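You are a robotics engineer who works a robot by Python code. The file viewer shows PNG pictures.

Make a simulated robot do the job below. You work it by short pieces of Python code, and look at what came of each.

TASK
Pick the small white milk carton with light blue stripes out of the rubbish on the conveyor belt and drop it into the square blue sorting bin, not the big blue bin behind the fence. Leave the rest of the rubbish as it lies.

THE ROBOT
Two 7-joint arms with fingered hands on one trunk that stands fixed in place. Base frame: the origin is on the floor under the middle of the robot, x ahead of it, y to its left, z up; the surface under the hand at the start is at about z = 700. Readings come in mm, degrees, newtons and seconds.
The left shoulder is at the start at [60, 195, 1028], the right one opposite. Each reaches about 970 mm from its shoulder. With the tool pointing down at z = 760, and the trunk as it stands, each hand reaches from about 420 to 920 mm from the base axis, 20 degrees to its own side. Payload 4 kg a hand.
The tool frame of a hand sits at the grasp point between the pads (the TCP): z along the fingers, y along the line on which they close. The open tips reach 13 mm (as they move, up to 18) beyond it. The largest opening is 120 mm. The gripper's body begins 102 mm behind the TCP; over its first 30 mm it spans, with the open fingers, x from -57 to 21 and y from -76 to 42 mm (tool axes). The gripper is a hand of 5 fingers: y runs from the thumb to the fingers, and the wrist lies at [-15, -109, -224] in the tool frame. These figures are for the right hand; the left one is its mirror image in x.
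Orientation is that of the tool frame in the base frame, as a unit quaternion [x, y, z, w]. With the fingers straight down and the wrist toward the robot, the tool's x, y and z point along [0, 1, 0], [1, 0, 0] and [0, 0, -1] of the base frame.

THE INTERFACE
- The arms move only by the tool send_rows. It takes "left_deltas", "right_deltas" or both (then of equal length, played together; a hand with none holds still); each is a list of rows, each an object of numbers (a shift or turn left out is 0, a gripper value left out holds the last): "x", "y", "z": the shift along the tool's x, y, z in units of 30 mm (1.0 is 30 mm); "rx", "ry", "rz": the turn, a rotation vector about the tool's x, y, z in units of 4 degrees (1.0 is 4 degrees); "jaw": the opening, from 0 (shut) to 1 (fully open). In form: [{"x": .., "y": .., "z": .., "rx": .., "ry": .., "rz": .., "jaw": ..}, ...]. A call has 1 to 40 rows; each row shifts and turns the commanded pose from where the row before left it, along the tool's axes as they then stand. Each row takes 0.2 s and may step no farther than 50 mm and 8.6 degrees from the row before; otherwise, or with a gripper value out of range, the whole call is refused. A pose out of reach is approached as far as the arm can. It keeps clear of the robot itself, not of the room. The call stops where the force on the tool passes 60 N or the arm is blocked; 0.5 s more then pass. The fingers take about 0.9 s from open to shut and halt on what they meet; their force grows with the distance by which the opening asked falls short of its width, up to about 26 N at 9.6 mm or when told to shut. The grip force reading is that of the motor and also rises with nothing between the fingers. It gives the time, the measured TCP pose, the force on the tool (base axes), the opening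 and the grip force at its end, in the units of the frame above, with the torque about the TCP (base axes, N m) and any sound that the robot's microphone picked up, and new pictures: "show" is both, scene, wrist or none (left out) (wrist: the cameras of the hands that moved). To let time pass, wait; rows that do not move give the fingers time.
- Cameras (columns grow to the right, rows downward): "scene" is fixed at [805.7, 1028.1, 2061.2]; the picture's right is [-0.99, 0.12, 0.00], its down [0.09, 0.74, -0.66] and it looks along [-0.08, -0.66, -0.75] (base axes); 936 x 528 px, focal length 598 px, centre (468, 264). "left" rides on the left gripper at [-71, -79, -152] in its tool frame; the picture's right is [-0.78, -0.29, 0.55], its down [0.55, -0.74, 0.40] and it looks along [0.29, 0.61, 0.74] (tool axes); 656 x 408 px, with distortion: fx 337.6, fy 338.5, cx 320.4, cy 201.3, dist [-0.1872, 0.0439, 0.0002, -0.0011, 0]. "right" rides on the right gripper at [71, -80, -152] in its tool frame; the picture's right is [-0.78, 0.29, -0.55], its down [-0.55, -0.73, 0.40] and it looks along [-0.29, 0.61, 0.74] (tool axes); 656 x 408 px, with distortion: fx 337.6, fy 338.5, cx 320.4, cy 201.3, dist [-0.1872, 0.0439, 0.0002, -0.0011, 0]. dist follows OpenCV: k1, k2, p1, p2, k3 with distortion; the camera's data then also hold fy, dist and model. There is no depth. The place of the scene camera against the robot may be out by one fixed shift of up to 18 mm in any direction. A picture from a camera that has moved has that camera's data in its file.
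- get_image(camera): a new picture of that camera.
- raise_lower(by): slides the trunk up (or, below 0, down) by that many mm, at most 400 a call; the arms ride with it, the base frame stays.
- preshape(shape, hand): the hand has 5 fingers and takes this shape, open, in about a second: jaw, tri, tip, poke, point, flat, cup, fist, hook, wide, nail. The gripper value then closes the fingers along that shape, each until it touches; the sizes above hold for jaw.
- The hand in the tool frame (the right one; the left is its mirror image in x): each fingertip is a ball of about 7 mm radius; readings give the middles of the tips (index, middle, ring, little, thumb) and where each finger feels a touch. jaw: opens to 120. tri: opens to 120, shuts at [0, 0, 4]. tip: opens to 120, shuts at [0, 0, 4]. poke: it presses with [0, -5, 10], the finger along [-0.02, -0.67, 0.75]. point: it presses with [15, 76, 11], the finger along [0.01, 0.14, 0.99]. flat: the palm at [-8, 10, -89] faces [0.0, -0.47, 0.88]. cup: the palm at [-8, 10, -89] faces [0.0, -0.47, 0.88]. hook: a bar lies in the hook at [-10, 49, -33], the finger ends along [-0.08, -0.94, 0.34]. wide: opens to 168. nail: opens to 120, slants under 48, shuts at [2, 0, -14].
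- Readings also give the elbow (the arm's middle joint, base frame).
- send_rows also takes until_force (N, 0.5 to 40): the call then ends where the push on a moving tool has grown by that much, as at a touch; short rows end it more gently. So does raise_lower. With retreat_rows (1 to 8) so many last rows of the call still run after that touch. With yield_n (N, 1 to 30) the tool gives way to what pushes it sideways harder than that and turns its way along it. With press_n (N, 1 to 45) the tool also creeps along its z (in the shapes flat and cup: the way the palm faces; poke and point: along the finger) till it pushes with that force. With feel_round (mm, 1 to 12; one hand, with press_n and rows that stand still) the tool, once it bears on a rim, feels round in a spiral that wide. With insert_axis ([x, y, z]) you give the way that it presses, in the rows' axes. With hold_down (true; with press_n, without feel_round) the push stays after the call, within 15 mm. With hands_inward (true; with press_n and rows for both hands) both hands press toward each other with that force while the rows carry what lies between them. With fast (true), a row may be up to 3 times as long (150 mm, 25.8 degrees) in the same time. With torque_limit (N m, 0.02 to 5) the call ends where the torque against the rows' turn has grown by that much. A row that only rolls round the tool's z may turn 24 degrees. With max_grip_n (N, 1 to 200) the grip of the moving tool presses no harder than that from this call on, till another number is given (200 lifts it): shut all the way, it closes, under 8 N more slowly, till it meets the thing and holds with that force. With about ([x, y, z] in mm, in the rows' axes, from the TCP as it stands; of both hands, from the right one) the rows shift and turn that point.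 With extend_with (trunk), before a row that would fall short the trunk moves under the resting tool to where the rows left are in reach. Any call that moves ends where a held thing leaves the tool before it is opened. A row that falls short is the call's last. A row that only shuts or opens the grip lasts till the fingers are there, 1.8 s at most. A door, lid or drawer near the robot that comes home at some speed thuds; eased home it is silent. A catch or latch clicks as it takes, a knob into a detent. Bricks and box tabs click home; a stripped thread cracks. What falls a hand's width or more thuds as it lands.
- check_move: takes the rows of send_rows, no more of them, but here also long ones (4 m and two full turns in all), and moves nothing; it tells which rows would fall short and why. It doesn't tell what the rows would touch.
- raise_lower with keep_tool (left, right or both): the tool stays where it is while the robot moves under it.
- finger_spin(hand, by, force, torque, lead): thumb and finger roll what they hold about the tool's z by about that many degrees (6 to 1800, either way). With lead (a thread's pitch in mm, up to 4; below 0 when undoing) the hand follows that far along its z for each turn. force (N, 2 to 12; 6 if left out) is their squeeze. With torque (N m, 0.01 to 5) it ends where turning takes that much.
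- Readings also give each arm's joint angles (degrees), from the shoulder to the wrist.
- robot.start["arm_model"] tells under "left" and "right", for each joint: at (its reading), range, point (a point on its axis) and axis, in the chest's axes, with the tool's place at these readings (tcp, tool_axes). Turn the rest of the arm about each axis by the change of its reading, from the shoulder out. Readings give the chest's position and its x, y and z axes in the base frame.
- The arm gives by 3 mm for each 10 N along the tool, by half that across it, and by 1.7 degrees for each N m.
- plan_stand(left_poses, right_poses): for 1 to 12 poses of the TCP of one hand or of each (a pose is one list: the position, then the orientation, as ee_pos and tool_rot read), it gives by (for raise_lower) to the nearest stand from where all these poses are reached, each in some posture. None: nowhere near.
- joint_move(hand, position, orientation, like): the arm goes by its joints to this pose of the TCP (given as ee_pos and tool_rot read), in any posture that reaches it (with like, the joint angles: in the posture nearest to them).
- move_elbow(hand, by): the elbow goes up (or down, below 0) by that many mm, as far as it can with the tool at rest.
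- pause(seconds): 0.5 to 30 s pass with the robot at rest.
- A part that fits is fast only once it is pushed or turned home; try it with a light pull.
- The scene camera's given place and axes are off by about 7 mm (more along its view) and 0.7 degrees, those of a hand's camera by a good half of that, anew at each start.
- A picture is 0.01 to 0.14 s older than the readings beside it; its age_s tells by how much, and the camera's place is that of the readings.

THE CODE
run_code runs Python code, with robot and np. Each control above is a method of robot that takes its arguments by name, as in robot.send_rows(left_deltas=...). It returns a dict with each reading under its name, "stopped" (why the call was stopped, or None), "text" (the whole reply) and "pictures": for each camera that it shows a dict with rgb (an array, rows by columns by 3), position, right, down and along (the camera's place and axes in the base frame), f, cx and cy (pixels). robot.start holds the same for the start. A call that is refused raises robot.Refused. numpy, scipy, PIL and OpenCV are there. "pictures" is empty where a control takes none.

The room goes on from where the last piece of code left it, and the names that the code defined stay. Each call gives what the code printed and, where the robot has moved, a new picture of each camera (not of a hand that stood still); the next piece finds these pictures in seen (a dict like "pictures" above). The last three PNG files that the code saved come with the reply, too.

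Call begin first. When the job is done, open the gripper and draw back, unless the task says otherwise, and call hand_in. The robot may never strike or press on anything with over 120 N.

Request:
begin()

```text
The code runs in /workdir/runs/start0.
clock: 0.0
left_ee_pos: [611.0, -18.0, 940.8]
left_tool_rot: [0.708, 0.706, 0.0, 0.0]
left_force: [0.2, 0.3, 0.7]
left_moment: [0.0, 0.01, -0.01]
left_grip_width: 119.7
left_grasp_force: 0.0
left_shape: jaw
left_fingertips: [[-6.0, 66.7, 5.0], [11.2, 67.1, 4.7], [27.6, 68.0, 0.1], [43.3, 69.3, -18.2], [-0.1, -66.5, 1.3]]
left_joint angles: [-74.9, 54.9, -59.8, 98.8, 21.3, 24.3, 14.8]
left_elbow: [168.3, -5.0, 1298.5]
right_ee_pos: [194.2, -595.3, 858.2]
right_tool_rot: [0.708, 0.707, 0.001, -0.001]
right_force: [0.3, 0.1, -0.5]
right_moment: [0.01, -0.04, 0.01]
right_grip_width: 119.5
right_grasp_force: 0.1
right_shape: jaw
right_fingertips: [[6.1, 66.2, 5.0], [-10.4, 67.0, 5.0], [-28.5, 67.8, 0.0], [-42.8, 68.6, -18.2], [0.5, -67.5, 1.8]]
right_joint angles: [74.4, 2.2, -4.9, 112.5, 46.2, 48.7, -112.3]
right_elbow: [69.3, -362.2, 1340.7]
trunk travel left (down, up): [-450.0, 140.0]
chest position: [0.8, -1.5, 1028.4]
chest axes: [[1.0, -0.0002, -0.0009], [0.0002, 1.0, 0.0018], [0.0009, -0.0018, 1.0]]
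at 0 s; pictures: scene, right, left
```

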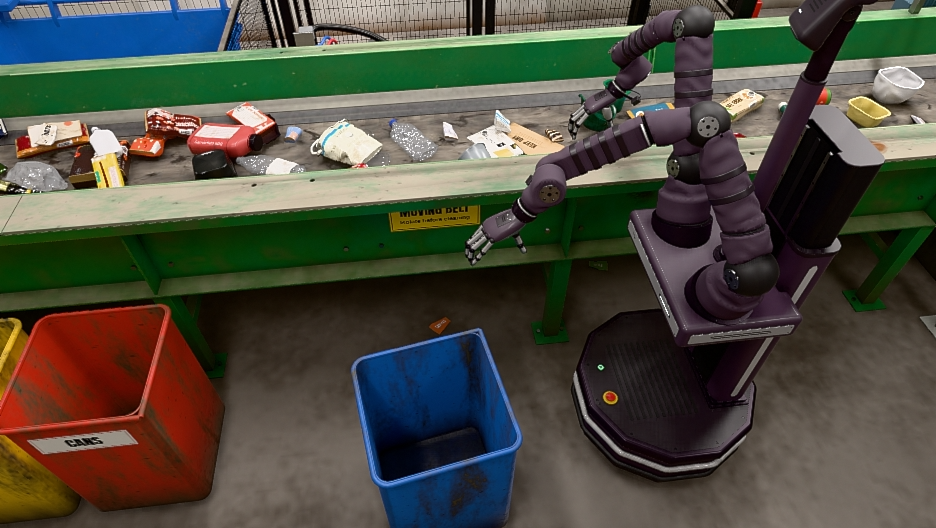

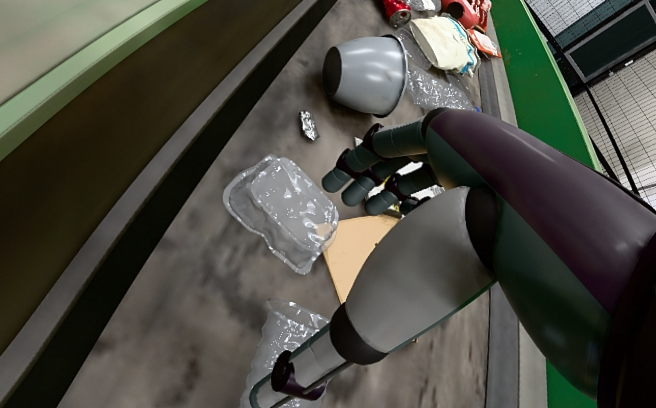

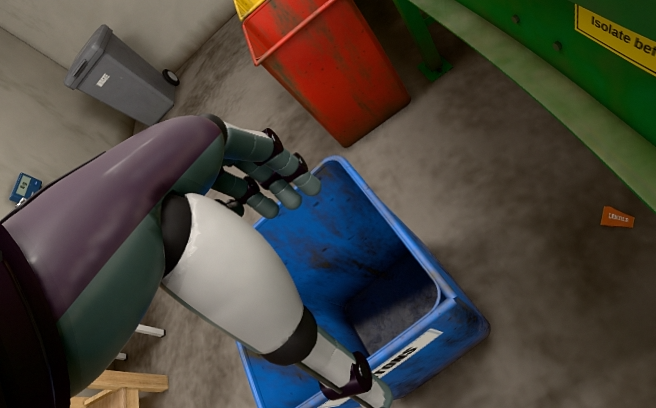

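```python
from PIL import Image
import cv2, time
S=robot.start
print(S.keys())
for k,p in S['pictures'].items():
    print(k,{a:b for a,b in p.items() if a!='rgb'})
im=S['pictures']['scene']['rgb']
Image.fromarray(im[70:210,0:320]).resize((1600,700),Image.BICUBIC).save('a.png')
Image.fromarray(im[60:200,300:620]).resize((1600,700),Image.BICUBIC).save('b.png')
Image.fromarray(im[40:180,616:936]).resize((1600,700),Image.BICUBIC).save('c.png')
print(S['arm_model'])
```

```text
dict_keys(['stopped', 'text', 'clock', 'left_ee_pos', 'left_tool_rot', 'left_force', 'left_moment', 'left_grip_width', 'left_grasp_force', 'left_shape', 'left_fingertips', 'left_joint angles', 'left_elbow', 'right_ee_pos', 'right_tool_rot', 'right_force', 'right_moment', 'right_grip_width', 'right_grasp_force', 'right_shape', 'right_fingertips', 'right_joint angles', 'right_elbow', 'trunk travel left (down, up)', 'chest position', 'chest axes', 'pictures', 'arm_model'])
scene {'position': array([ 805.7, 1028.1, 2061.2]), 'right': array([-0.993 ,  0.1185,  0.    ]), 'down': array([ 0.0886,  0.7422, -0.6643]), 'along': array([-0.0787, -0.6596, -0.7474]), 'f': 598.4, 'cx': 468.0, 'cy': 264.0, 'age_s': 0.025}
right {'position': array([ 115.7, -525.4, 1010.7]), 'right': array([ 0.2917, -0.7843,  0.5476]), 'down': array([-0.7344, -0.5504, -0.3972]), 'along': array([ 0.6129, -0.2863, -0.7365]), 'f': 337.6, 'cx': 320.4, 'cy': 201.3, 'fy': 338.5, 'dist': array([-0.1872,  0.0439,  0.0002, -0.0011,  0.    ]), 'model': 'radial', 'age_s': 0.04}
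left {'position': array([ 532.2,  -90. , 1091.4]), 'right': array([-0.2932, -0.7842, -0.5468]), 'down': array([-0.7335,  0.5514, -0.3975]), 'along': array([ 0.6132,  0.2846, -0.7368]), 'f': 337.6, 'cx': 320.4, 'cy': 201.3, 'fy': 338.5, 'dist': array([-0.1872,  0.0439,  0.0002, -0.0011,  0.    ]), 'model': 'radial', 'age_s': 0.042}
{'left': {'at': [-74.93, 54.93, -59.77, 98.8, 21.34, 24.29, 14.84], 'range': [[-129.0, 129.0], [-84.0, 118.0], [-147.0, 147.0], [2.0, 147.0], [-164.0, 164.0], [-115.0, 115.0], [-172.0, 172.0]], 'point': [[59.2, 139.2, -156.0], [59.0, 196.5, 0.0], [81.4, 139.0, 85.8], [168.0, -2.4, 272.2], [279.2, -36.0, 245.2], [501.0, 0.8, 137.8], [543.2, 0.6, 82.0]], 'axis': [[-0.0009, 0.3446, 0.9388], [0.9657, 0.2441, -0.0887], [-0.212, 0.544, -0.8119], [0.3567, 0.8165, 0.4539], [-0.8667, 0.1078, 0.4871], [0.2053, 0.9669, 0.1513], [-0.603, 0.0032, 0.7978]], 'slides': [False, False, False, False, False, False, False], 'tcp': [609.9, -15.0, -85.6], 'tool_axes': [[0.0011, 1.0, -0.0032], [1.0, -0.0011, 0.0015], [0.0015, -0.0032, -1.0]]}, 'right': {'at': [74.36, 2.18, -4.85, 112.47, 46.15, 48.75, -112.31], 'range': [[-129.0, 129.0], [-84.0, 118.0], [-147.0, 147.0], [2.0, 147.0], [-164.0, 164.0], [-115.0, 115.0], [-172.0, 172.0]], 'point': [[59.2, -136.1, -155.5], [59.0, -192.8, 0.7], [60.0, -232.5, 98.6], [69.4, -359.3, 313.3], [91.6, -464.4, 261.4], [84.4, -607.6, 57.6], [126.6, -607.7, 1.8]], 'axis': [[0.0009, 0.3412, -0.94], [0.9629, 0.2534, 0.0929], [0.0094, -0.3754, 0.9268], [0.9823, 0.177, 0.0618], [0.1694, -0.6973, -0.6965], [0.7383, -0.3783, 0.5584], [0.6025, -0.0021, -0.7981]], 'slides': [False, False, False, False, False, False, False], 'tcp': [193.2, -593.2, -166.0], 'tool_axes': [[0.0, 1.0, -0.0026], [1.0, 0.0, 0.0009], [0.0009, -0.0026, -1.0]]}}
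at 0 s; pictures: a.png, b.png, c.png
```

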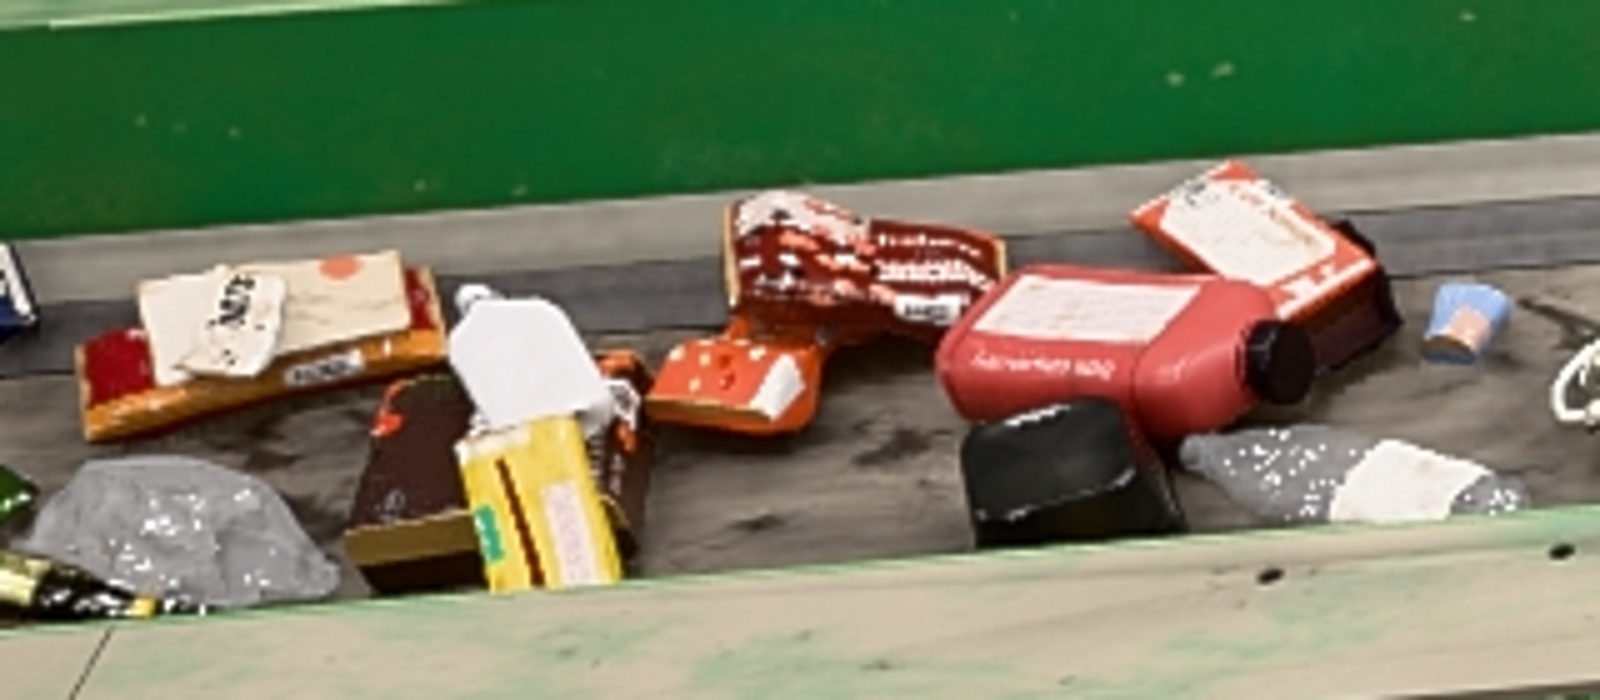

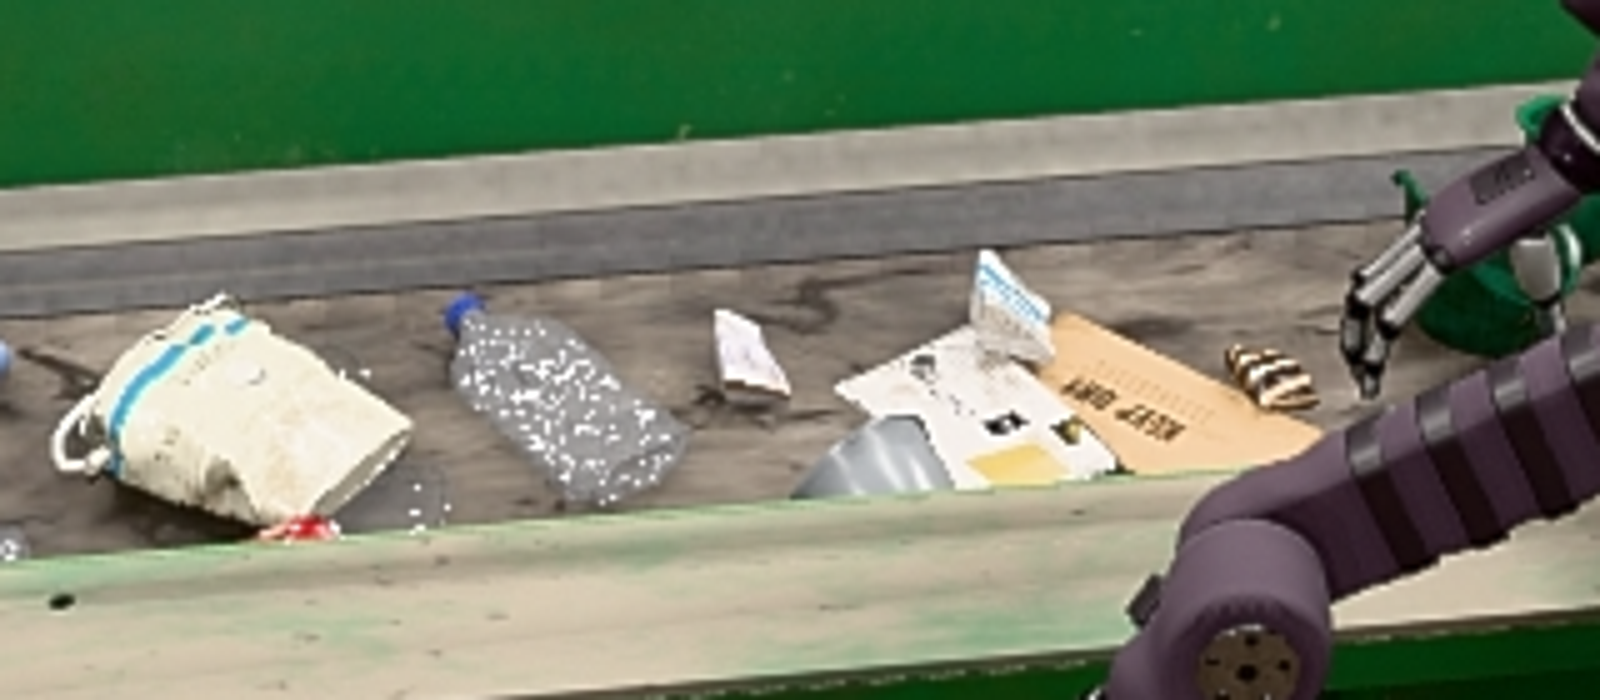

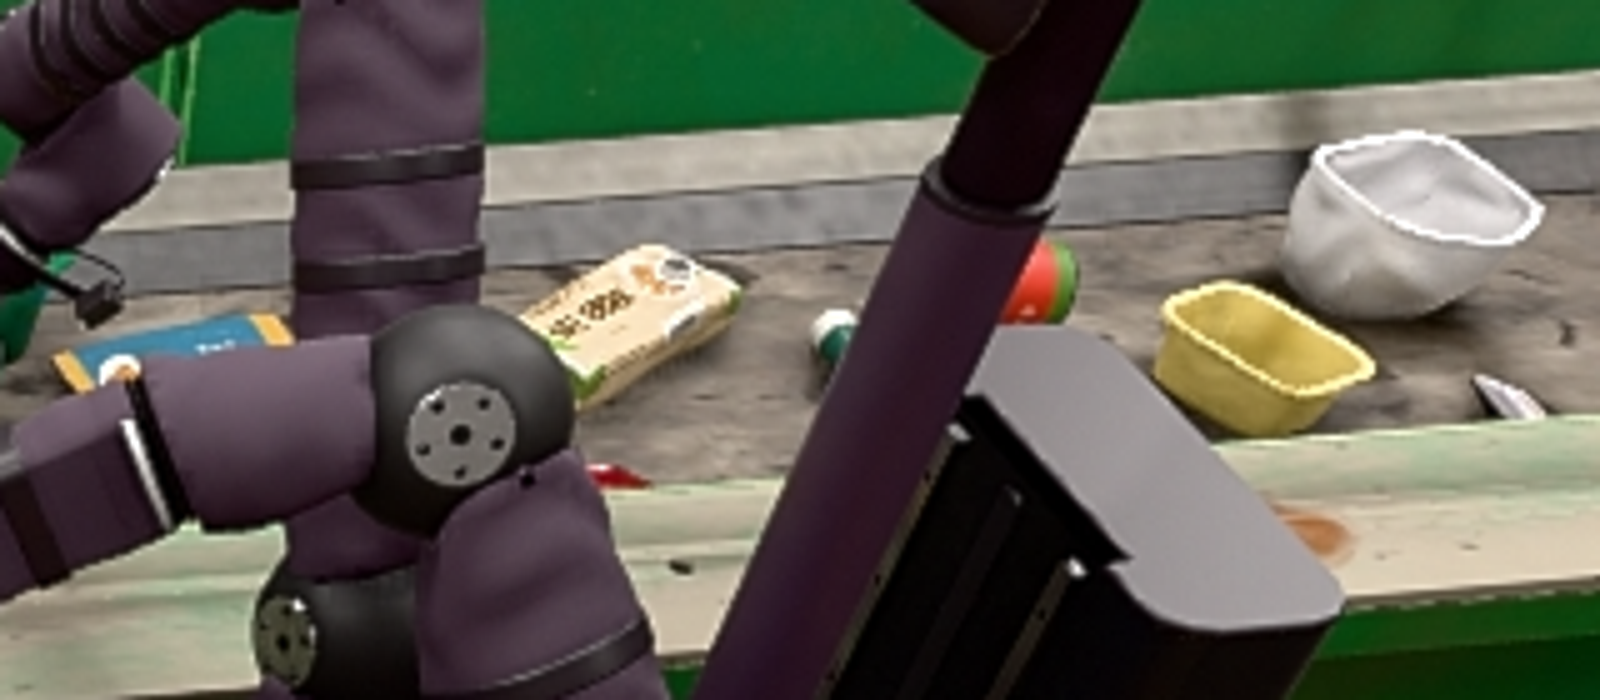

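```python
r0=robot.get_image(camera='scene'); print(r0['text'])
r=robot.pause(seconds=0.5); print(r['clock'])
r1=robot.get_image(camera='scene'); print(r1['text'])
a=r0['pictures']['scene']['rgb']; b=r1['pictures']['scene']['rgb']
c=np.vstack([im[90:170,420:620],a[90:170,420:620],b[90:170,420:620]])
Image.fromarray(c).resize((1000,1200),Image.BICUBIC).save('a.png')
```

```text
taken
0.5
taken
at 1 s; pictures: scene, a.png
```

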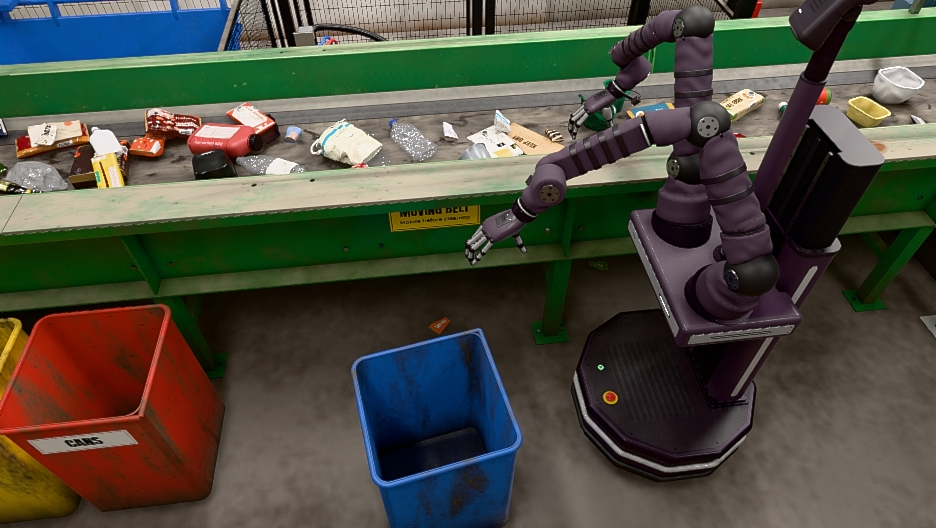

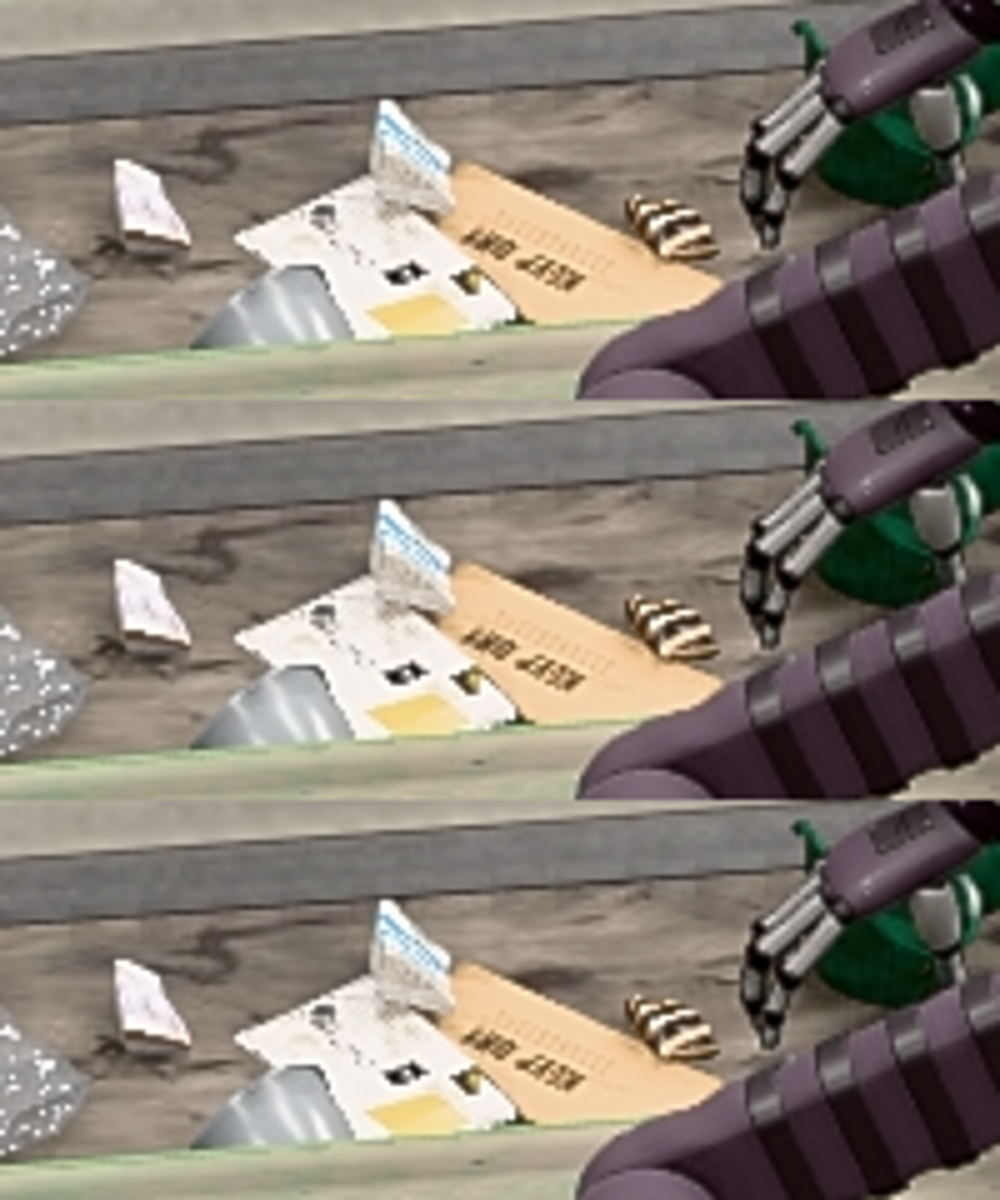

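```python
from scipy.spatial.transform import Rotation as R, Slerp
last=r
def pose(h,res=None):
    res=res or last
    return np.array(res[h+'_ee_pos'],float), R.from_quat(res[h+'_tool_rot'])
def mkrows(p0,R0,p1,R1,step=25,astep=5,jaw=None,nmin=1):
    p0=np.array(p0,float);p1=np.array(p1,float)
    ang=np.degrees((R0.inv()*R1).magnitude())
    n=int(max(nmin,np.ceil(np.linalg.norm(p1-p0)/step),np.ceil(ang/astep)))
    rv=(R0.inv()*R1).as_rotvec()/n
    rows=[];Rc=R0
    for i in range(n):
        d=Rc.inv().apply((p1-p0)/n)/30
        q=np.degrees(rv)/4
        row=dict(x=float(d[0]),y=float(d[1]),z=float(d[2]),rx=float(q[0]),ry=float(q[1]),rz=float(q[2]))
        if jaw is not None: row['jaw']=jaw
        rows.append(row); Rc=Rc*R.from_rotvec(rv)
    return rows
def brief(res,h):
    print('t',res['clock'],'stopped',res['stopped'],'pos',res[h+'_ee_pos'],'rot',res[h+'_tool_rot'],'F',res[h+'_force'],'w',res[h+'_grip_width'],'gf',res[h+'_grasp_force'],'elbow',res[h+'_elbow'],'J',res[h+'_joint angles'])
def goto(h,p1,R1=None,step=25,astep=5,jaw=None,**kw):
    global last
    p0,R0=pose(h)
    if R1 is None: R1=R0
    rows=mkrows(p0,R0,p1,R1,step,astep,jaw)
    for i in range(0,len(rows),40):
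        last=robot.send_rows(**{h+'_deltas':rows[i:i+40]},**kw)
        brief(last,h)
        if last['stopped']: print(last['text']);break
    return last
def chk(h,p1,R1=None,step=40,astep=8):
    p0,R0=pose(h)
    if R1 is None: R1=R0
    print(robot.check_move(**{h+'_deltas':mkrows(p0,R0,p1,R1,step,astep)})['text'])
def ray(pic,u,v):
    if 'dist' in pic:
        K=np.array([[pic['f'],0,pic['cx']],[0,pic['fy'],pic['cy']],[0,0,1]])
        x,y=cv2.undistortPointsIter(np.array([[[u,v]]],float),K,np.array(pic['dist']),None,None,(3,100,1e-9))[0,0]
    else:
        x=(u-pic['cx'])/pic['f'];y=(v-pic['cy'])/pic['f']
    d=np.array(pic['along'])+x*np.array(pic['right'])+y*np.array(pic['down'])
    return np.array(pic['position']),d/np.linalg.norm(d)
def atz(pic,u,v,z):
    o,d=ray(pic,u,v);return o+d*(z-o[2])/d[2]
def proj(pic,P):
    P=np.atleast_2d(np.array(P,float))-pic['position']
    z=P@pic['along'];x=P@pic['right']/z;y=P@pic['down']/z
    if 'dist' in pic:
        k1,k2,p1,p2,k3=pic['dist'];r2=x*x+y*y;f=1+k1*r2+k2*r2**2+k3*r2**3
        x,y=x*f+2*p1*x*y+p2*(r2+2*x*x),y*f+p1*(r2+2*y*y)+2*p2*x*y
    return np.c_[pic['cx']+pic['f']*x,pic['cy']+pic.get('fy',pic['f'])*y]
def tri(obs):
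    A=np.zeros((3,3));b=np.zeros(3)
    for pic,u,v in obs:
        o,d=ray(pic,u,v);M=np.eye(3)-np.outer(d,d);A+=M;b+=M@o
    P=np.linalg.solve(A,b)
    return P,[np.round(proj(pic,P)[0]-[u,v],1) for pic,u,v in obs]
def down(yaw):  # yaw of tool y from base +x
    return R.from_euler('z',yaw,degrees=True)*R.from_matrix(np.array([[0,1,0],[1,0,0],[0,0,-1]]).T)
def crop(pic,box,s,name):
    x0,y0,x1,y1=box
    Image.fromarray(pic['rgb'][y0:y1,x0:x1]).resize(((x1-x0)*s,(y1-y0)*s),Image.BICUBIC).save(name)
np.set_printoptions(precision=1,suppress=True)
sc0=S['pictures']['scene']; rt0=S['pictures']['right']; lf0=S['pictures']['left']
print(atz(sc0,502,121,730))
for uv in [(352,365),(480,328),(522,440),(380,487)]:
    print([atz(sc0,*uv,z) for z in (500,600,700)])
print(tri([(sc0,352,363),(lf0,334,157)]))
print(tri([(sc0,480,328),(lf0,447,295)]))
chk('right',[194,-595,1000])
goto('right',[194,-595,1000])
chk('right',[260,-790,1000])
```

```text
[ 452.3 -849.4  730. ]
[array([1039.6,   15.8,  500. ]), array([1024.6,   80.7,  600. ]), array([1009.6,  145.5,  700. ])]
[array([635.7, -74.1, 500. ]), array([646.6,  -3.5, 600. ]), array([657.5,  67.1, 700. ])]
[array([570.1, 315. , 500. ]), array([585.2, 360.7, 600. ]), array([600.3, 406.4, 700. ])]
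[array([963.2, 399.8, 500. ]), array([953.1, 440. , 600. ]), array([943. , 480.3, 700. ])]
(array([1035.4,   47. ,  571.4]), [array([-2.3, -2.2]), array([-0.1,  4.2])])
(array([656. , -20.4, 585.7]), [array([-3.9, -1.5]), array([0.9, 8.7])])
every row is in reach
right fingertips at the last pose, as now bent (base frame): [[261.0, -589.0, 997.0], [261.0, -606.0, 997.0], [262.0, -623.0, 1002.0], [263.0, -638.0, 1020.0], [127.0, -595.0, 1000.0]]
t 2.3 stopped None pos [194.7, -593.5, 1001.5] rot [0.708, 0.707, 0.001, -0.001] F [0.1, 0.0, -0.5] w 119.6 gf 0.1 elbow [45.0, -282.5, 1369.9] J [71.7, -12.2, -3.7, 106.2, 34.6, 62.0, -92.2]
every row is in reach
right fingertips at the last pose, as now bent (base frame): [[326.0, -785.0, 995.0], [326.0, -802.0, 995.0], [327.0, -819.0, 1000.0], [328.0, -834.0, 1018.0], [192.0, -791.0, 998.0]]
at 2 s; pictures: scene, right
```

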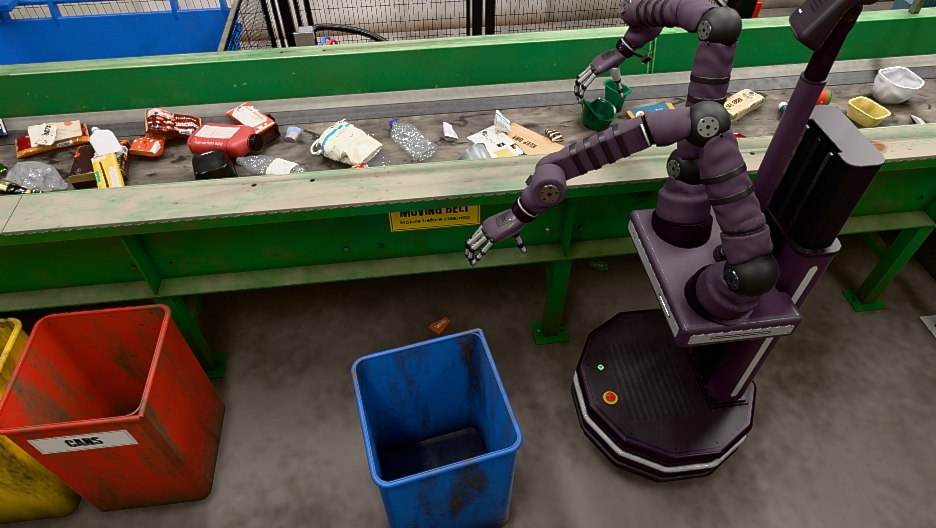

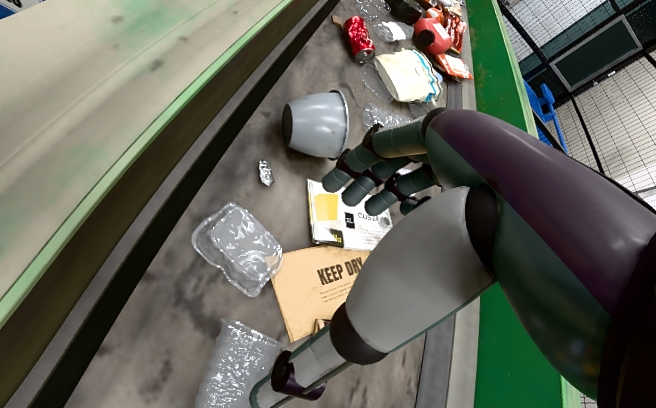

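```python
rt1=seen['right']
p,Rr=pose('right')
camp=Rr.inv().apply(rt1['position']-p); camR=[Rr.inv().apply(rt1[k]) for k in('right','down','along')]
print(camp,camR)
def fake(p,Rr):
    d=dict(rt1); d['position']=np.array(p)+Rr.apply(camp)
    for k,v in zip(('right','down','along'),camR): d[k]=Rr.apply(v)
    return d
C=np.array([452,-849,730.])
for pp,yaw in [([300,-700,1000],-60),([300,-700,1000],-80),([300,-780,1000],-60),([330,-760,980],-70),([330,-760,980],-90)]:
    print(pp,yaw,proj(fake(pp,down(yaw)),C))
chk('right',[320,-750,1000],down(-70))
```

```text
[  69.3  -80.6 -151.6] [array([-0.8,  0.3, -0.5]), array([-0.6, -0.7,  0.4]), array([-0.3,  0.6,  0.7])]
[300, -700, 1000] -60 [[226.9 176.9]]
[300, -700, 1000] -80 [[176.5 165.8]]
[300, -780, 1000] -60 [[178.5 196.1]]
[330, -760, 980] -70 [[186.2 201.3]]
[330, -760, 980] -90 [[144.4 206.2]]
every row is in reach
right fingertips at the last pose, as now bent (base frame): [[348.0, -812.0, 996.0], [332.0, -818.0, 996.0], [317.0, -825.0, 1001.0], [303.0, -831.0, 1019.0], [297.0, -688.0, 998.0]]
at 2 s; pictures: scene
```

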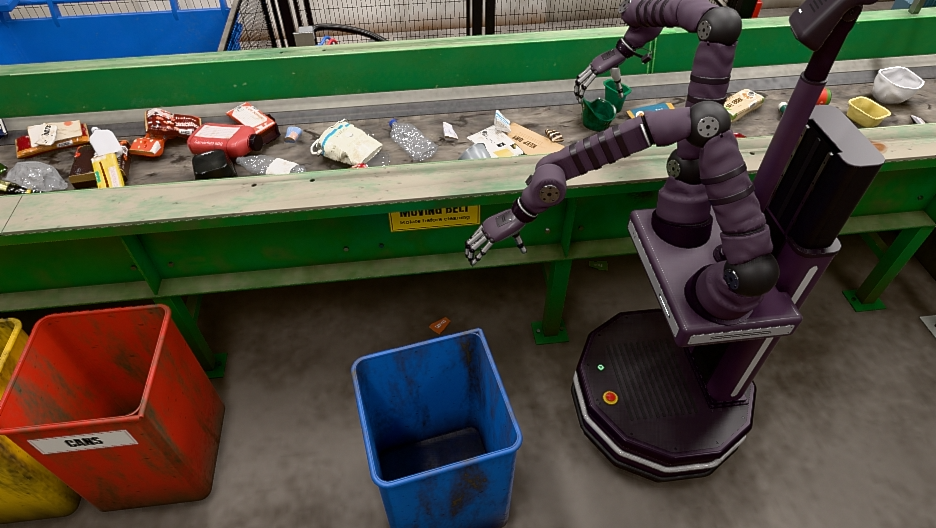

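```python
goto('right',[320,-730,980],down(-60))
v1=robot.get_image(camera='right')['pictures']['right']
crop(v1,(100,80,340,280),5,'a.png')
```

```text
t 5.5 stopped None pos [320.6, -732.1, 978.2] rot [0.965, 0.261, 0.0, 0.001] F [0.2, -0.5, -0.6] w 119.6 gf 0.1 elbow [85.4, -351.0, 1344.2] J [75.2, 1.4, 21.2, 105.7, -34.0, 21.9, 27.8]
at 6 s; pictures: scene, right, a.png
```

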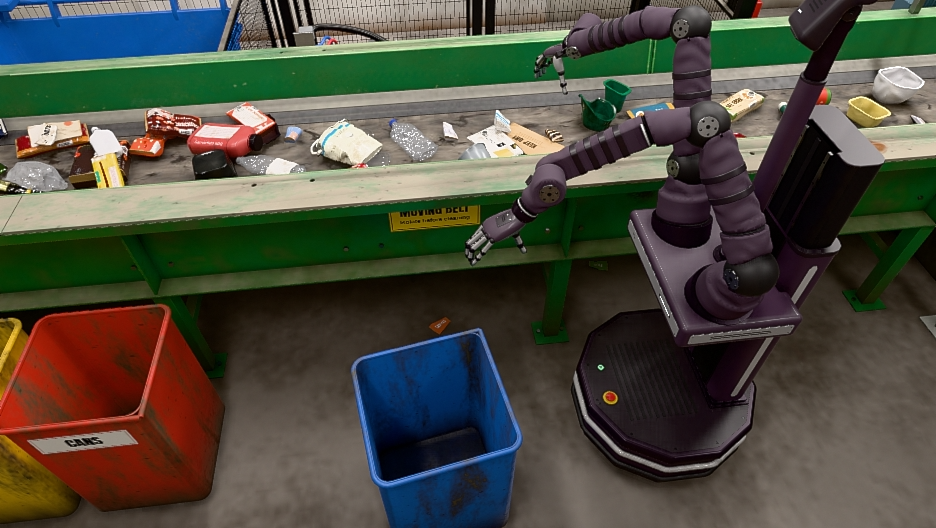

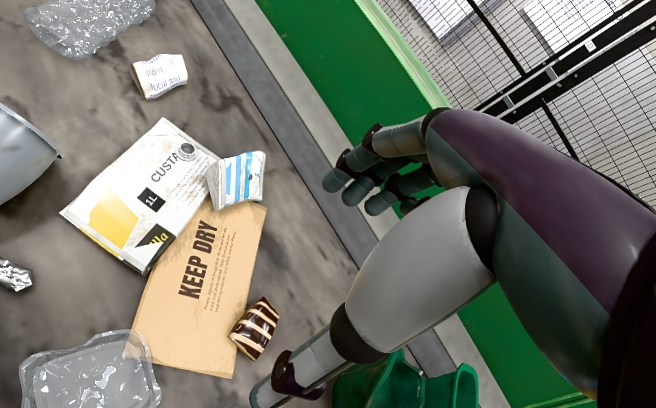

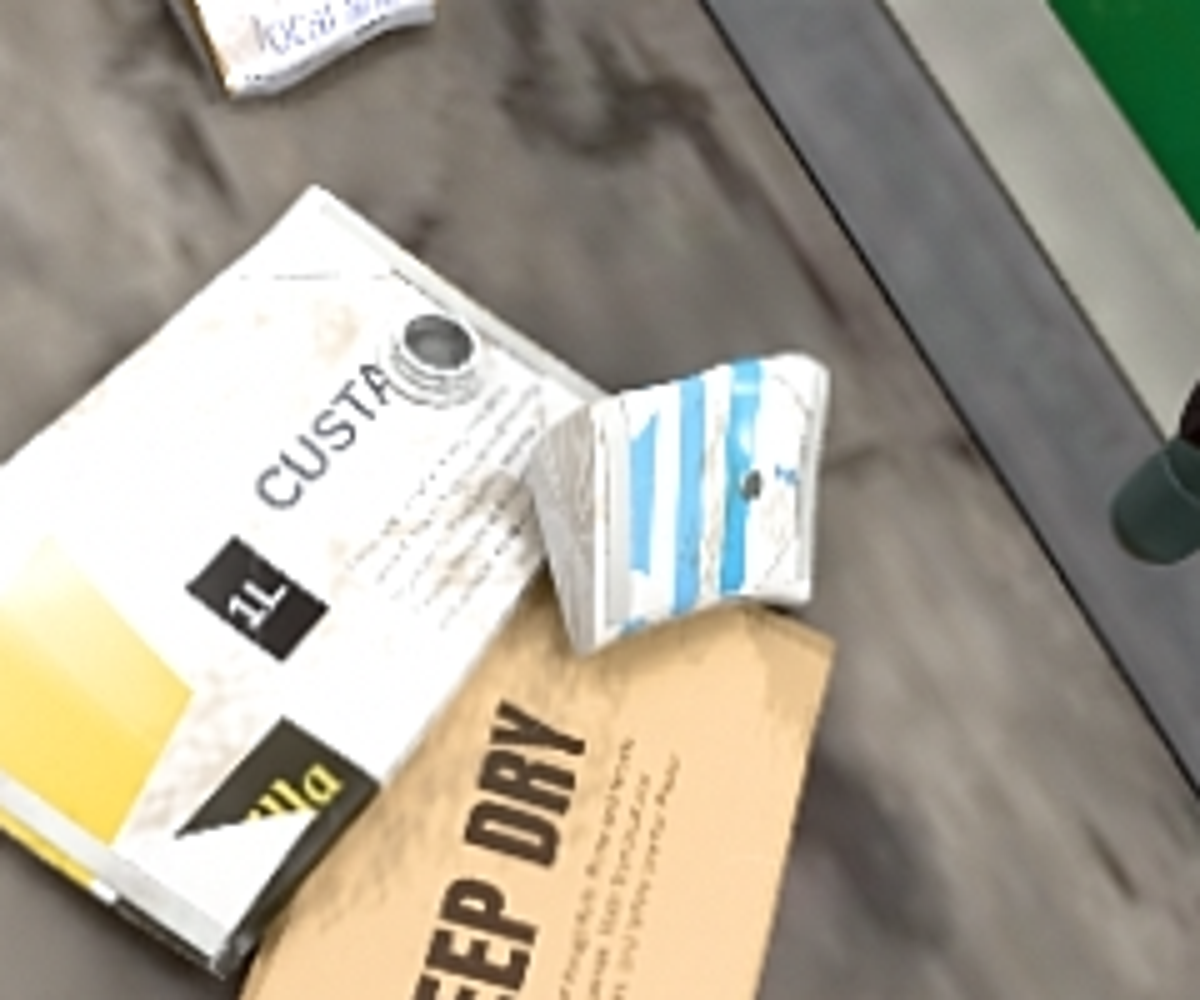

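```python
for pp,yaw in [([450,-750,920],-60),([420,-780,900],-45),([330,-830,900],-40),([300,-850,900],-20)]:
    print(pp,yaw,proj(fake(pp,down(yaw)),C), fake(pp,down(yaw))['position'])
for pp,yaw in [([400,-740,900],-80),([370,-740,900],-70),([330,-830,900],-40),([260,-870,900],-20)]:
    print(pp,yaw,proj(fake(pp,down(yaw)),C), fake(pp,down(yaw))['position'])
# far wall
print(atz(sc0,500,95,700),atz(sc0,500,112,700))
print(tri([(sc0,497,110.3),(v1,263,151.5)]))
print(tri([(sc0,467.3,137.2),(v1,163,117.5)]))
print(tri([(sc0,513,122.5),(v1,266.7,209)]))
```

```text
[450, -750, 920] -60 [[280.7 268. ]] [ 469.7 -645.5 1071.6]
[420, -780, 900] -45 [[267.6 265.5]] [ 412.  -674.  1051.6]
[330, -830, 900] -40 [[210.4 195.5]] [ 312.8 -725.1 1051.6]
[300, -850, 900] -20 [[234.2 177.3]] [ 248.  -757.3 1051.6]
[400, -740, 900] -80 [[239.4 204.4]] [ 454.3 -648.6 1051.6]
[370, -740, 900] -70 [[239.3 191.4]] [ 407.6 -640.6 1051.6]
[330, -830, 900] -40 [[210.4 195.5]] [ 312.8 -725.1 1051.6]
[260, -870, 900] -20 [[223.  143.5]] [ 208.  -777.3 1051.6]
[  424.4 -1070.1   700. ] [ 442.7 -952.1  700. ]
(array([ 470.7, -920.9,  745.5]), [array([-2.5, -3.3]), array([-4.1,  9.9])])
(array([ 595.3, -836. ,  691.7]), [array([-2.4, -3. ]), array([-3.4,  9.1])])
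(array([ 403.6, -929. ,  672.7]), [array([-2.6, -1.9]), array([-1.1,  7.7])])
at 6 s; pictures: none, as the robot has not moved
```

```python
def snap(h='right'):
    return robot.get_image(camera=h)['pictures'][h]
def cropat(pic,P,half,s,name):
    u,v=proj(pic,P)[0]; x0=int(max(0,min(u-half,pic['rgb'].shape[1]-2*half))); y0=int(max(0,min(v-half,pic['rgb'].shape[0]-2*half)))
    crop(pic,(x0,y0,x0+2*half,y0+2*half),s,name); print(name,'origin',x0,y0,'scale',s); return x0,y0
C=np.array([452,-870,720.])
goto('right',[460,-780,920],down(-75)); v2=snap(); cropat(v2,C,80,6,'a.png')
goto('right',[370,-800,920],down(-50)); v3=snap(); cropat(v3,C,80,6,'b.png')
goto('right',[330,-880,920],down(-20)); v4=snap(); cropat(v4,C,80,6,'c.png')
```

```text
t 8.3 stopped None pos [460.1, -779.0, 921.3] rot [0.991, 0.13, 0.0, -0.002] F [0.4, 0.6, 0.1] w 119.6 gf 0.1 elbow [158.1, -443.9, 1262.8] J [61.2, 24.7, 20.6, 85.9, -68.6, 38.1, 71.9]
a.png origin 184 185 scale 6
t 10.0 stopped None pos [370.8, -799.2, 920.1] rot [0.939, 0.343, -0.001, 0.001] F [-0.7, 0.2, -0.2] w 119.6 gf 0.1 elbow [89.4, -443.3, 1276.5] J [86.8, 20.2, 37.8, 89.6, -41.2, 24.1, 18.6]
b.png origin 156 149 scale 6
t 11.8 stopped None pos [326.3, -881.7, 921.6] rot [0.819, 0.574, -0.002, 0.001] F [-0.4, -0.2, -0.9] w 119.6 gf 0.1 elbow [66.7, -524.5, 1159.5] J [96.5, 45.7, 68.2, 50.4, -35.2, 57.1, -37.1]
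c.png origin 132 127 scale 6
at 12 s; pictures: scene, right, a.png, b.png, c.png
```

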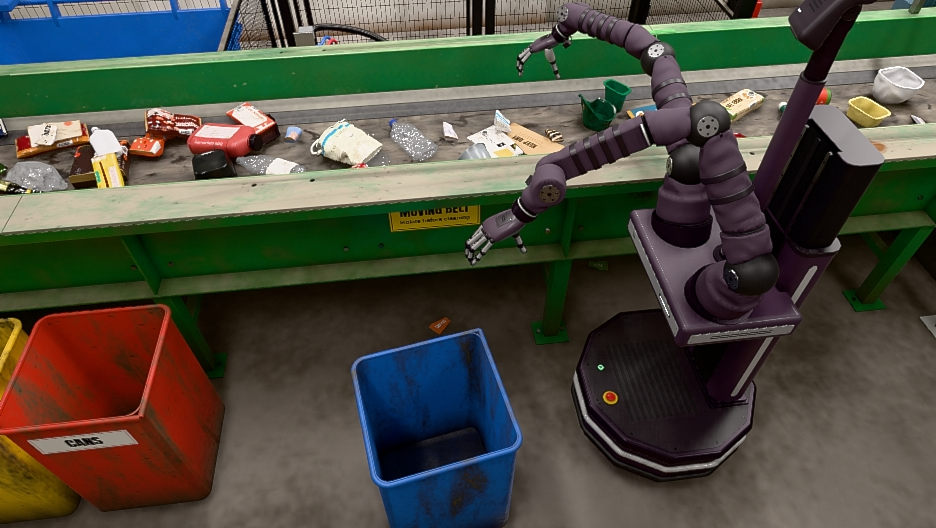

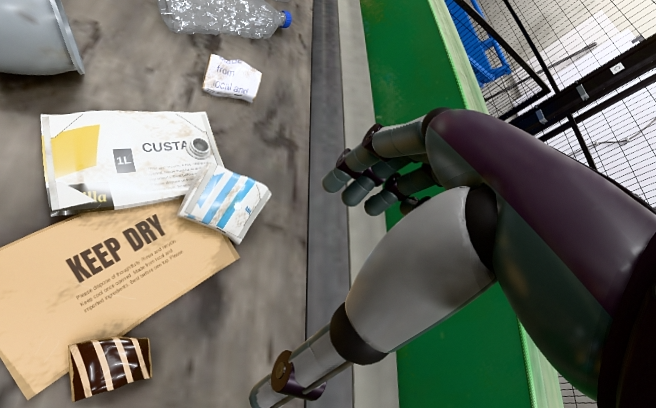

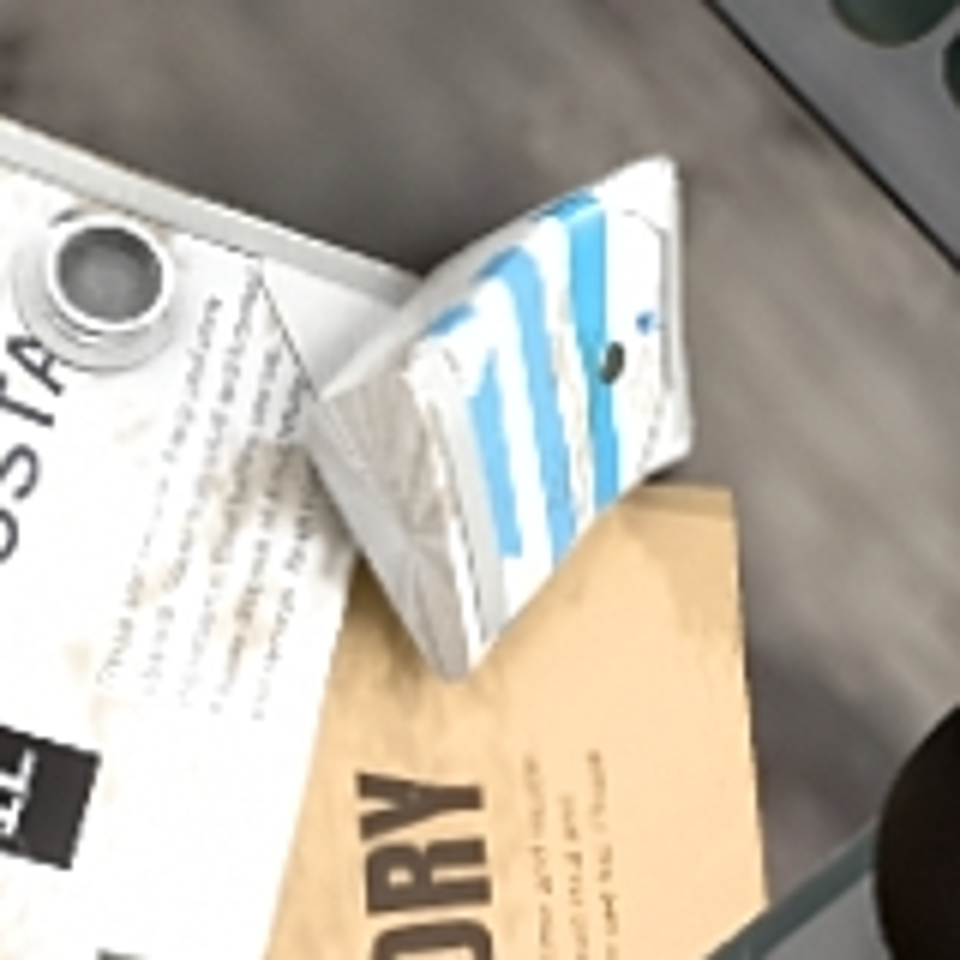

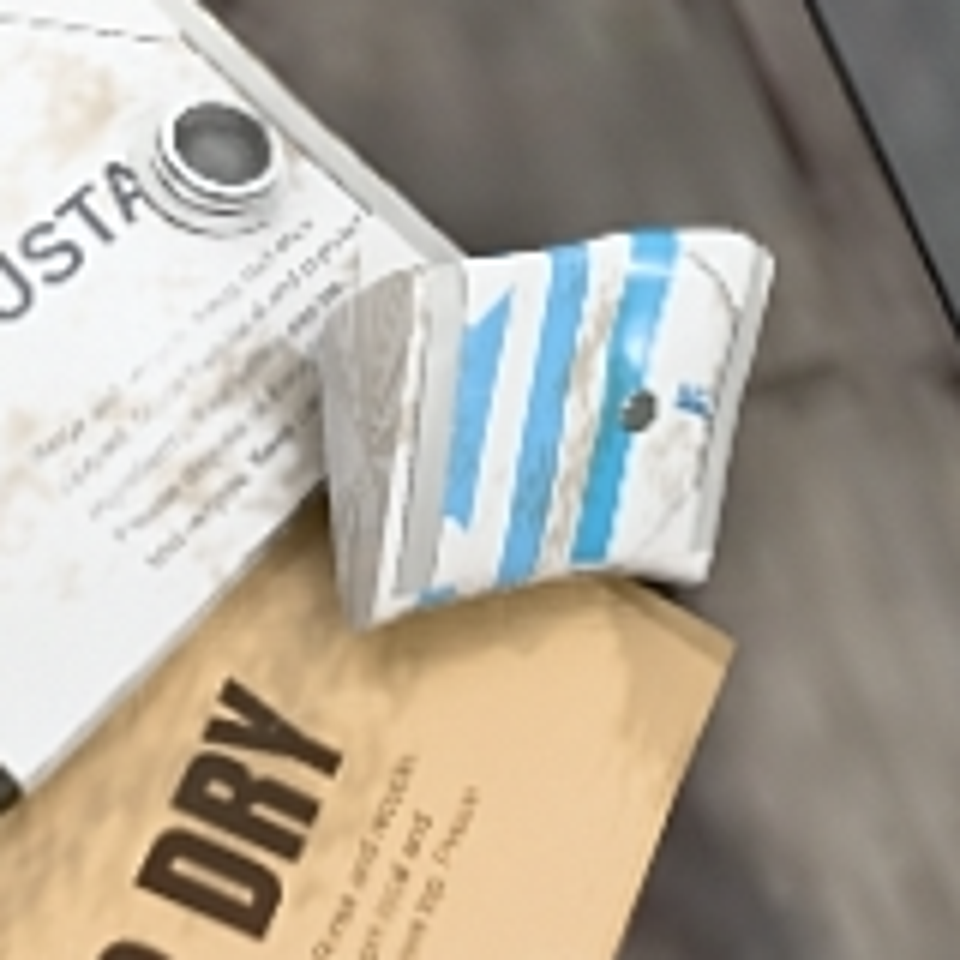

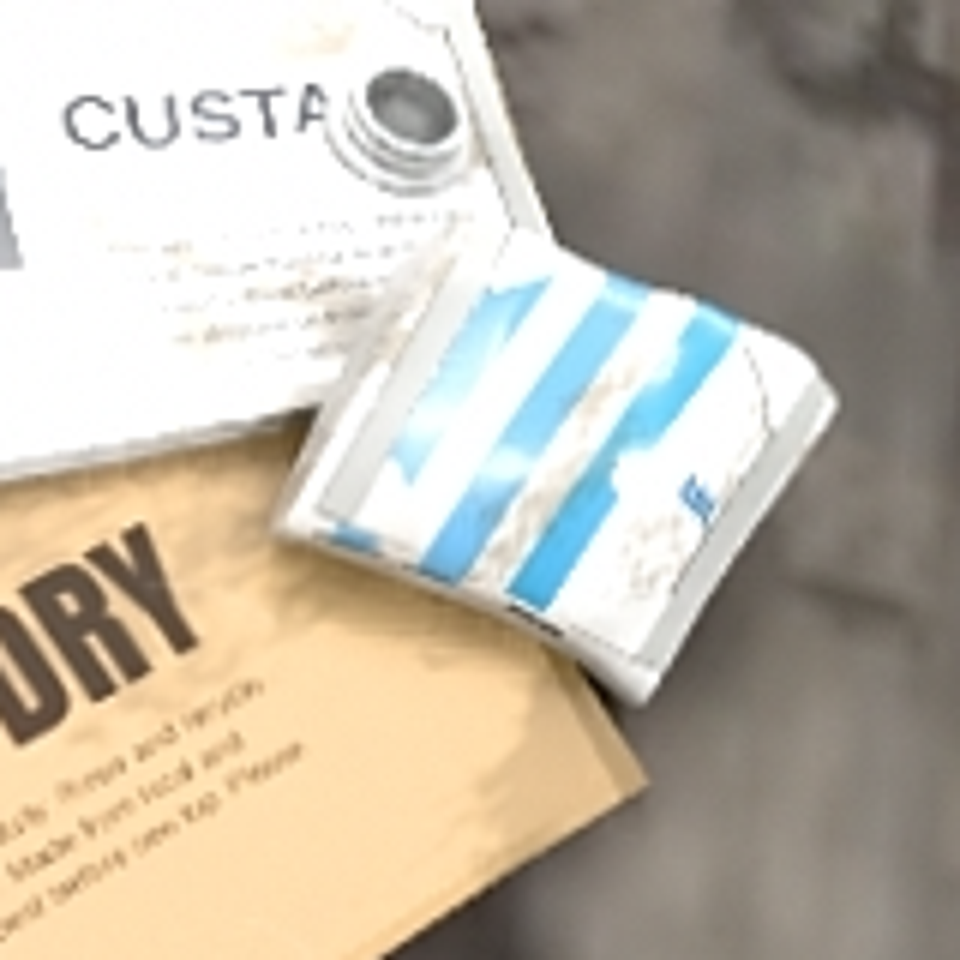

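```python
def px(o,s,uv): return (o[0]+(uv[0]+.5)/s-.5,o[1]+(uv[1]+.5)/s-.5)
V=[(v1,(100,80),5),(v2,(184,185),6),(v3,(156,149),6),(v4,(132,127),6)]
pts={'A':[(597,400),(412,345),(425,265),(505,228)],
'B':[(822,358),(668,157),(770,250),(838,398)],
'C':[(808,602),(692,452),(708,580),(645,705)],
'D':[(585,655),(455,682),(360,630),(272,535)],
'E':[(527,450),(308,408),(320,318),None],
'logo':[(787,475),(647,322),(692,400),(697,497)],
'hole':[(750,487),(612,363),(638,411),None],
'spout':[(437,345),(110,270),(222,145),(412,107)],
'cb':[(833,645),(730,488),(738,640),(650,783)],
's1top':[(657,413),(495,347),(512,290),(553,277)],
's1bot':[(650,575),(520,555),(468,530),(412,485)],
's3bot':[(722,595),(597,508),(573,563),(508,592)],
's2top':[(690,378),(512,250),(570,245),(628,278)],
'Ytip':[(500,705),(360,775),(232,680),(145,523)],
}
P={}
for k,l in pts.items():
    P[k],e=tri([(v,*px(o,s,uv)) for (v,o,s),uv in zip(V,l) if uv is not None]); print(k,P[k],e)
```

```text
A [ 485.2 -856.   759.8] [array([1.3, 1.3]), array([-2. ,  0.6]), array([ 1. , -0.4]), array([ 0.1, -1.3])]
B [ 473.9 -927.3  758.7] [array([0.9, 2.6]), array([-1. , -0.1]), array([-0.1, -0.3]), array([ 1.2, -2.3])]
C [ 421.8 -913.   710.7] [array([0.9, 1.3]), array([-0.9,  0.8]), array([-0.4,  0.4]), array([ 1.9, -2. ])]
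D [ 432.8 -834.2  721.5] [array([0.5, 1.5]), array([-0.7,  0.8]), array([-0.3,  0.2]), array([ 2. , -1.8])]
E [ 488.5 -843.7  737.4] [array([1.2, 0.1]), array([-1.8,  1.7]), array([ 0.8, -1.1])]
logo [ 452.4 -907.2  742.2] [array([0.3, 1.2]), array([-0.7,  0.7]), array([ 0., -0.]), array([ 1.5, -1.4])]
hole [ 453.  -892.6  746.3] [array([0.6, 0.3]), array([-0.5,  0.5]), array([-0.1, -0.8])]
spout [ 531.  -841.8  723.6] [array([0.8, 0.9]), array([-1.5,  1.5]), array([0., 0.]), array([ 1.6, -1.1])]
cb [ 408.4 -918.1  703.2] [array([0.9, 0.8]), array([-0.9,  0.7]), array([-0.5,  0.7]), array([ 1.6, -1.7])]
s1top [ 474.5 -865.5  765.9] [array([0.8, 1.1]), array([-0.8, -0. ]), array([-0.2,  0.3]), array([ 0.7, -1.3])]
s1bot [ 441.7 -854.3  737.8] [array([0.4, 1.7]), array([-0.6,  0.6]), array([-0.1, -0.2]), array([ 1.7, -1.7])]
s3bot [ 432.3 -879.5  723.4] [array([0.2, 1.2]), array([-0.8,  1.6]), array([ 0. , -0.2]), array([ 2.4, -1.6])]
s2top [ 482.5 -882.5  762.1] [array([0.4, 1. ]), array([-1.1,  1.9]), array([-0.4, -0.2]), array([ 2.4, -1.3])]
Ytip [ 433.3 -812.3  709.4] [array([1.1, 0.8]), array([-1.1,  1.1]), array([-0.4,  0.3]), array([ 1.6, -1.2])]
at 12 s; pictures: none, as the robot has not moved
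```

```python
def ori(yaw,ty=0,tx=0):
    # ty>0: tool z leans toward tool +x ; tx>0: tool z leans toward tool +y (outward)
    return down(yaw)*R.from_euler('y',ty,degrees=True)*R.from_euler('x',-tx,degrees=True)
sh=np.array([60,-195,1028.]); wr=np.array([-15,-109,-224.])
C=np.array([458,-880,735.])
best=[]
for yaw in range(-130,-60,10):
  for ty in (0,15,30):
    for tx in (0,15,30):
      Rr=ori(yaw,ty,tx)
      for x in range(480,700,20):
        for y in range(-900,-700,20):
          for z in (860,900):
            p=np.array([x,y,z.__float__()]); w=p+Rr.apply(wr)
            if np.linalg.norm(w-sh)>695: continue
            f=fake(p,Rr); u,v=proj(f,C)[0]
            if 60<u<270 and 60<v<340:
                d=f['position']-C; best.append((d[0]/np.linalg.norm(d),yaw,ty,tx,x,y,z,u,v,*f['position']))
best.sort(reverse=True)
for b in best[:10]: print(np.round(b,2))
for ty in (0,15,25,35):
    Rr=ori(-100,ty); print(ty,np.linalg.norm(C+Rr.apply(wr)-sh), robot.plan_stand(right_poses=[list(C)+list(Rr.as_quat())])['text'])
```

```text
[   0.6 -120.     0.    30.   560.  -740.   860.   257.9  256.2  692.8
 -648.6  951. ]
[   0.6 -130.    15.    30.   560.  -740.   860.   260.4  256.4  686.8
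 -656.4  965.8]
[   0.6 -120.     0.    30.   540.  -760.   860.   248.7  267.5  672.8
 -668.6  951. ]
[   0.6 -120.     0.    30.   560.  -720.   860.   252.9  243.4  692.8
 -628.6  951. ]
[   0.6 -120.     0.    30.   520.  -800.   860.   243.6  297.   652.8
 -708.6  951. ]
[   0.6 -130.     0.    30.   520.  -740.   860.   206.   240.2  666.7
 -673.   951. ]
[   0.6 -130.    15.    30.   560.  -720.   860.   251.9  245.3  686.8
 -636.4  965.8]
[   0.6 -120.     0.    30.   560.  -740.   900.   239.8  277.8  692.8
 -648.6  991. ]
[   0.6 -120.     0.    30.   540.  -740.   860.   243.6  253.5  672.8
 -648.6  951. ]
[   0.6 -130.    15.    30.   540.  -760.   860.   254.8  270.9  666.8
 -676.4  965.8]
0 705.1056616619663 by: None
15 667.2363625994266 by: 0.0
25 646.4460996385025 by: -100.0
35 630.4314219560029 by: -100.0
at 12 s; pictures: scene
```

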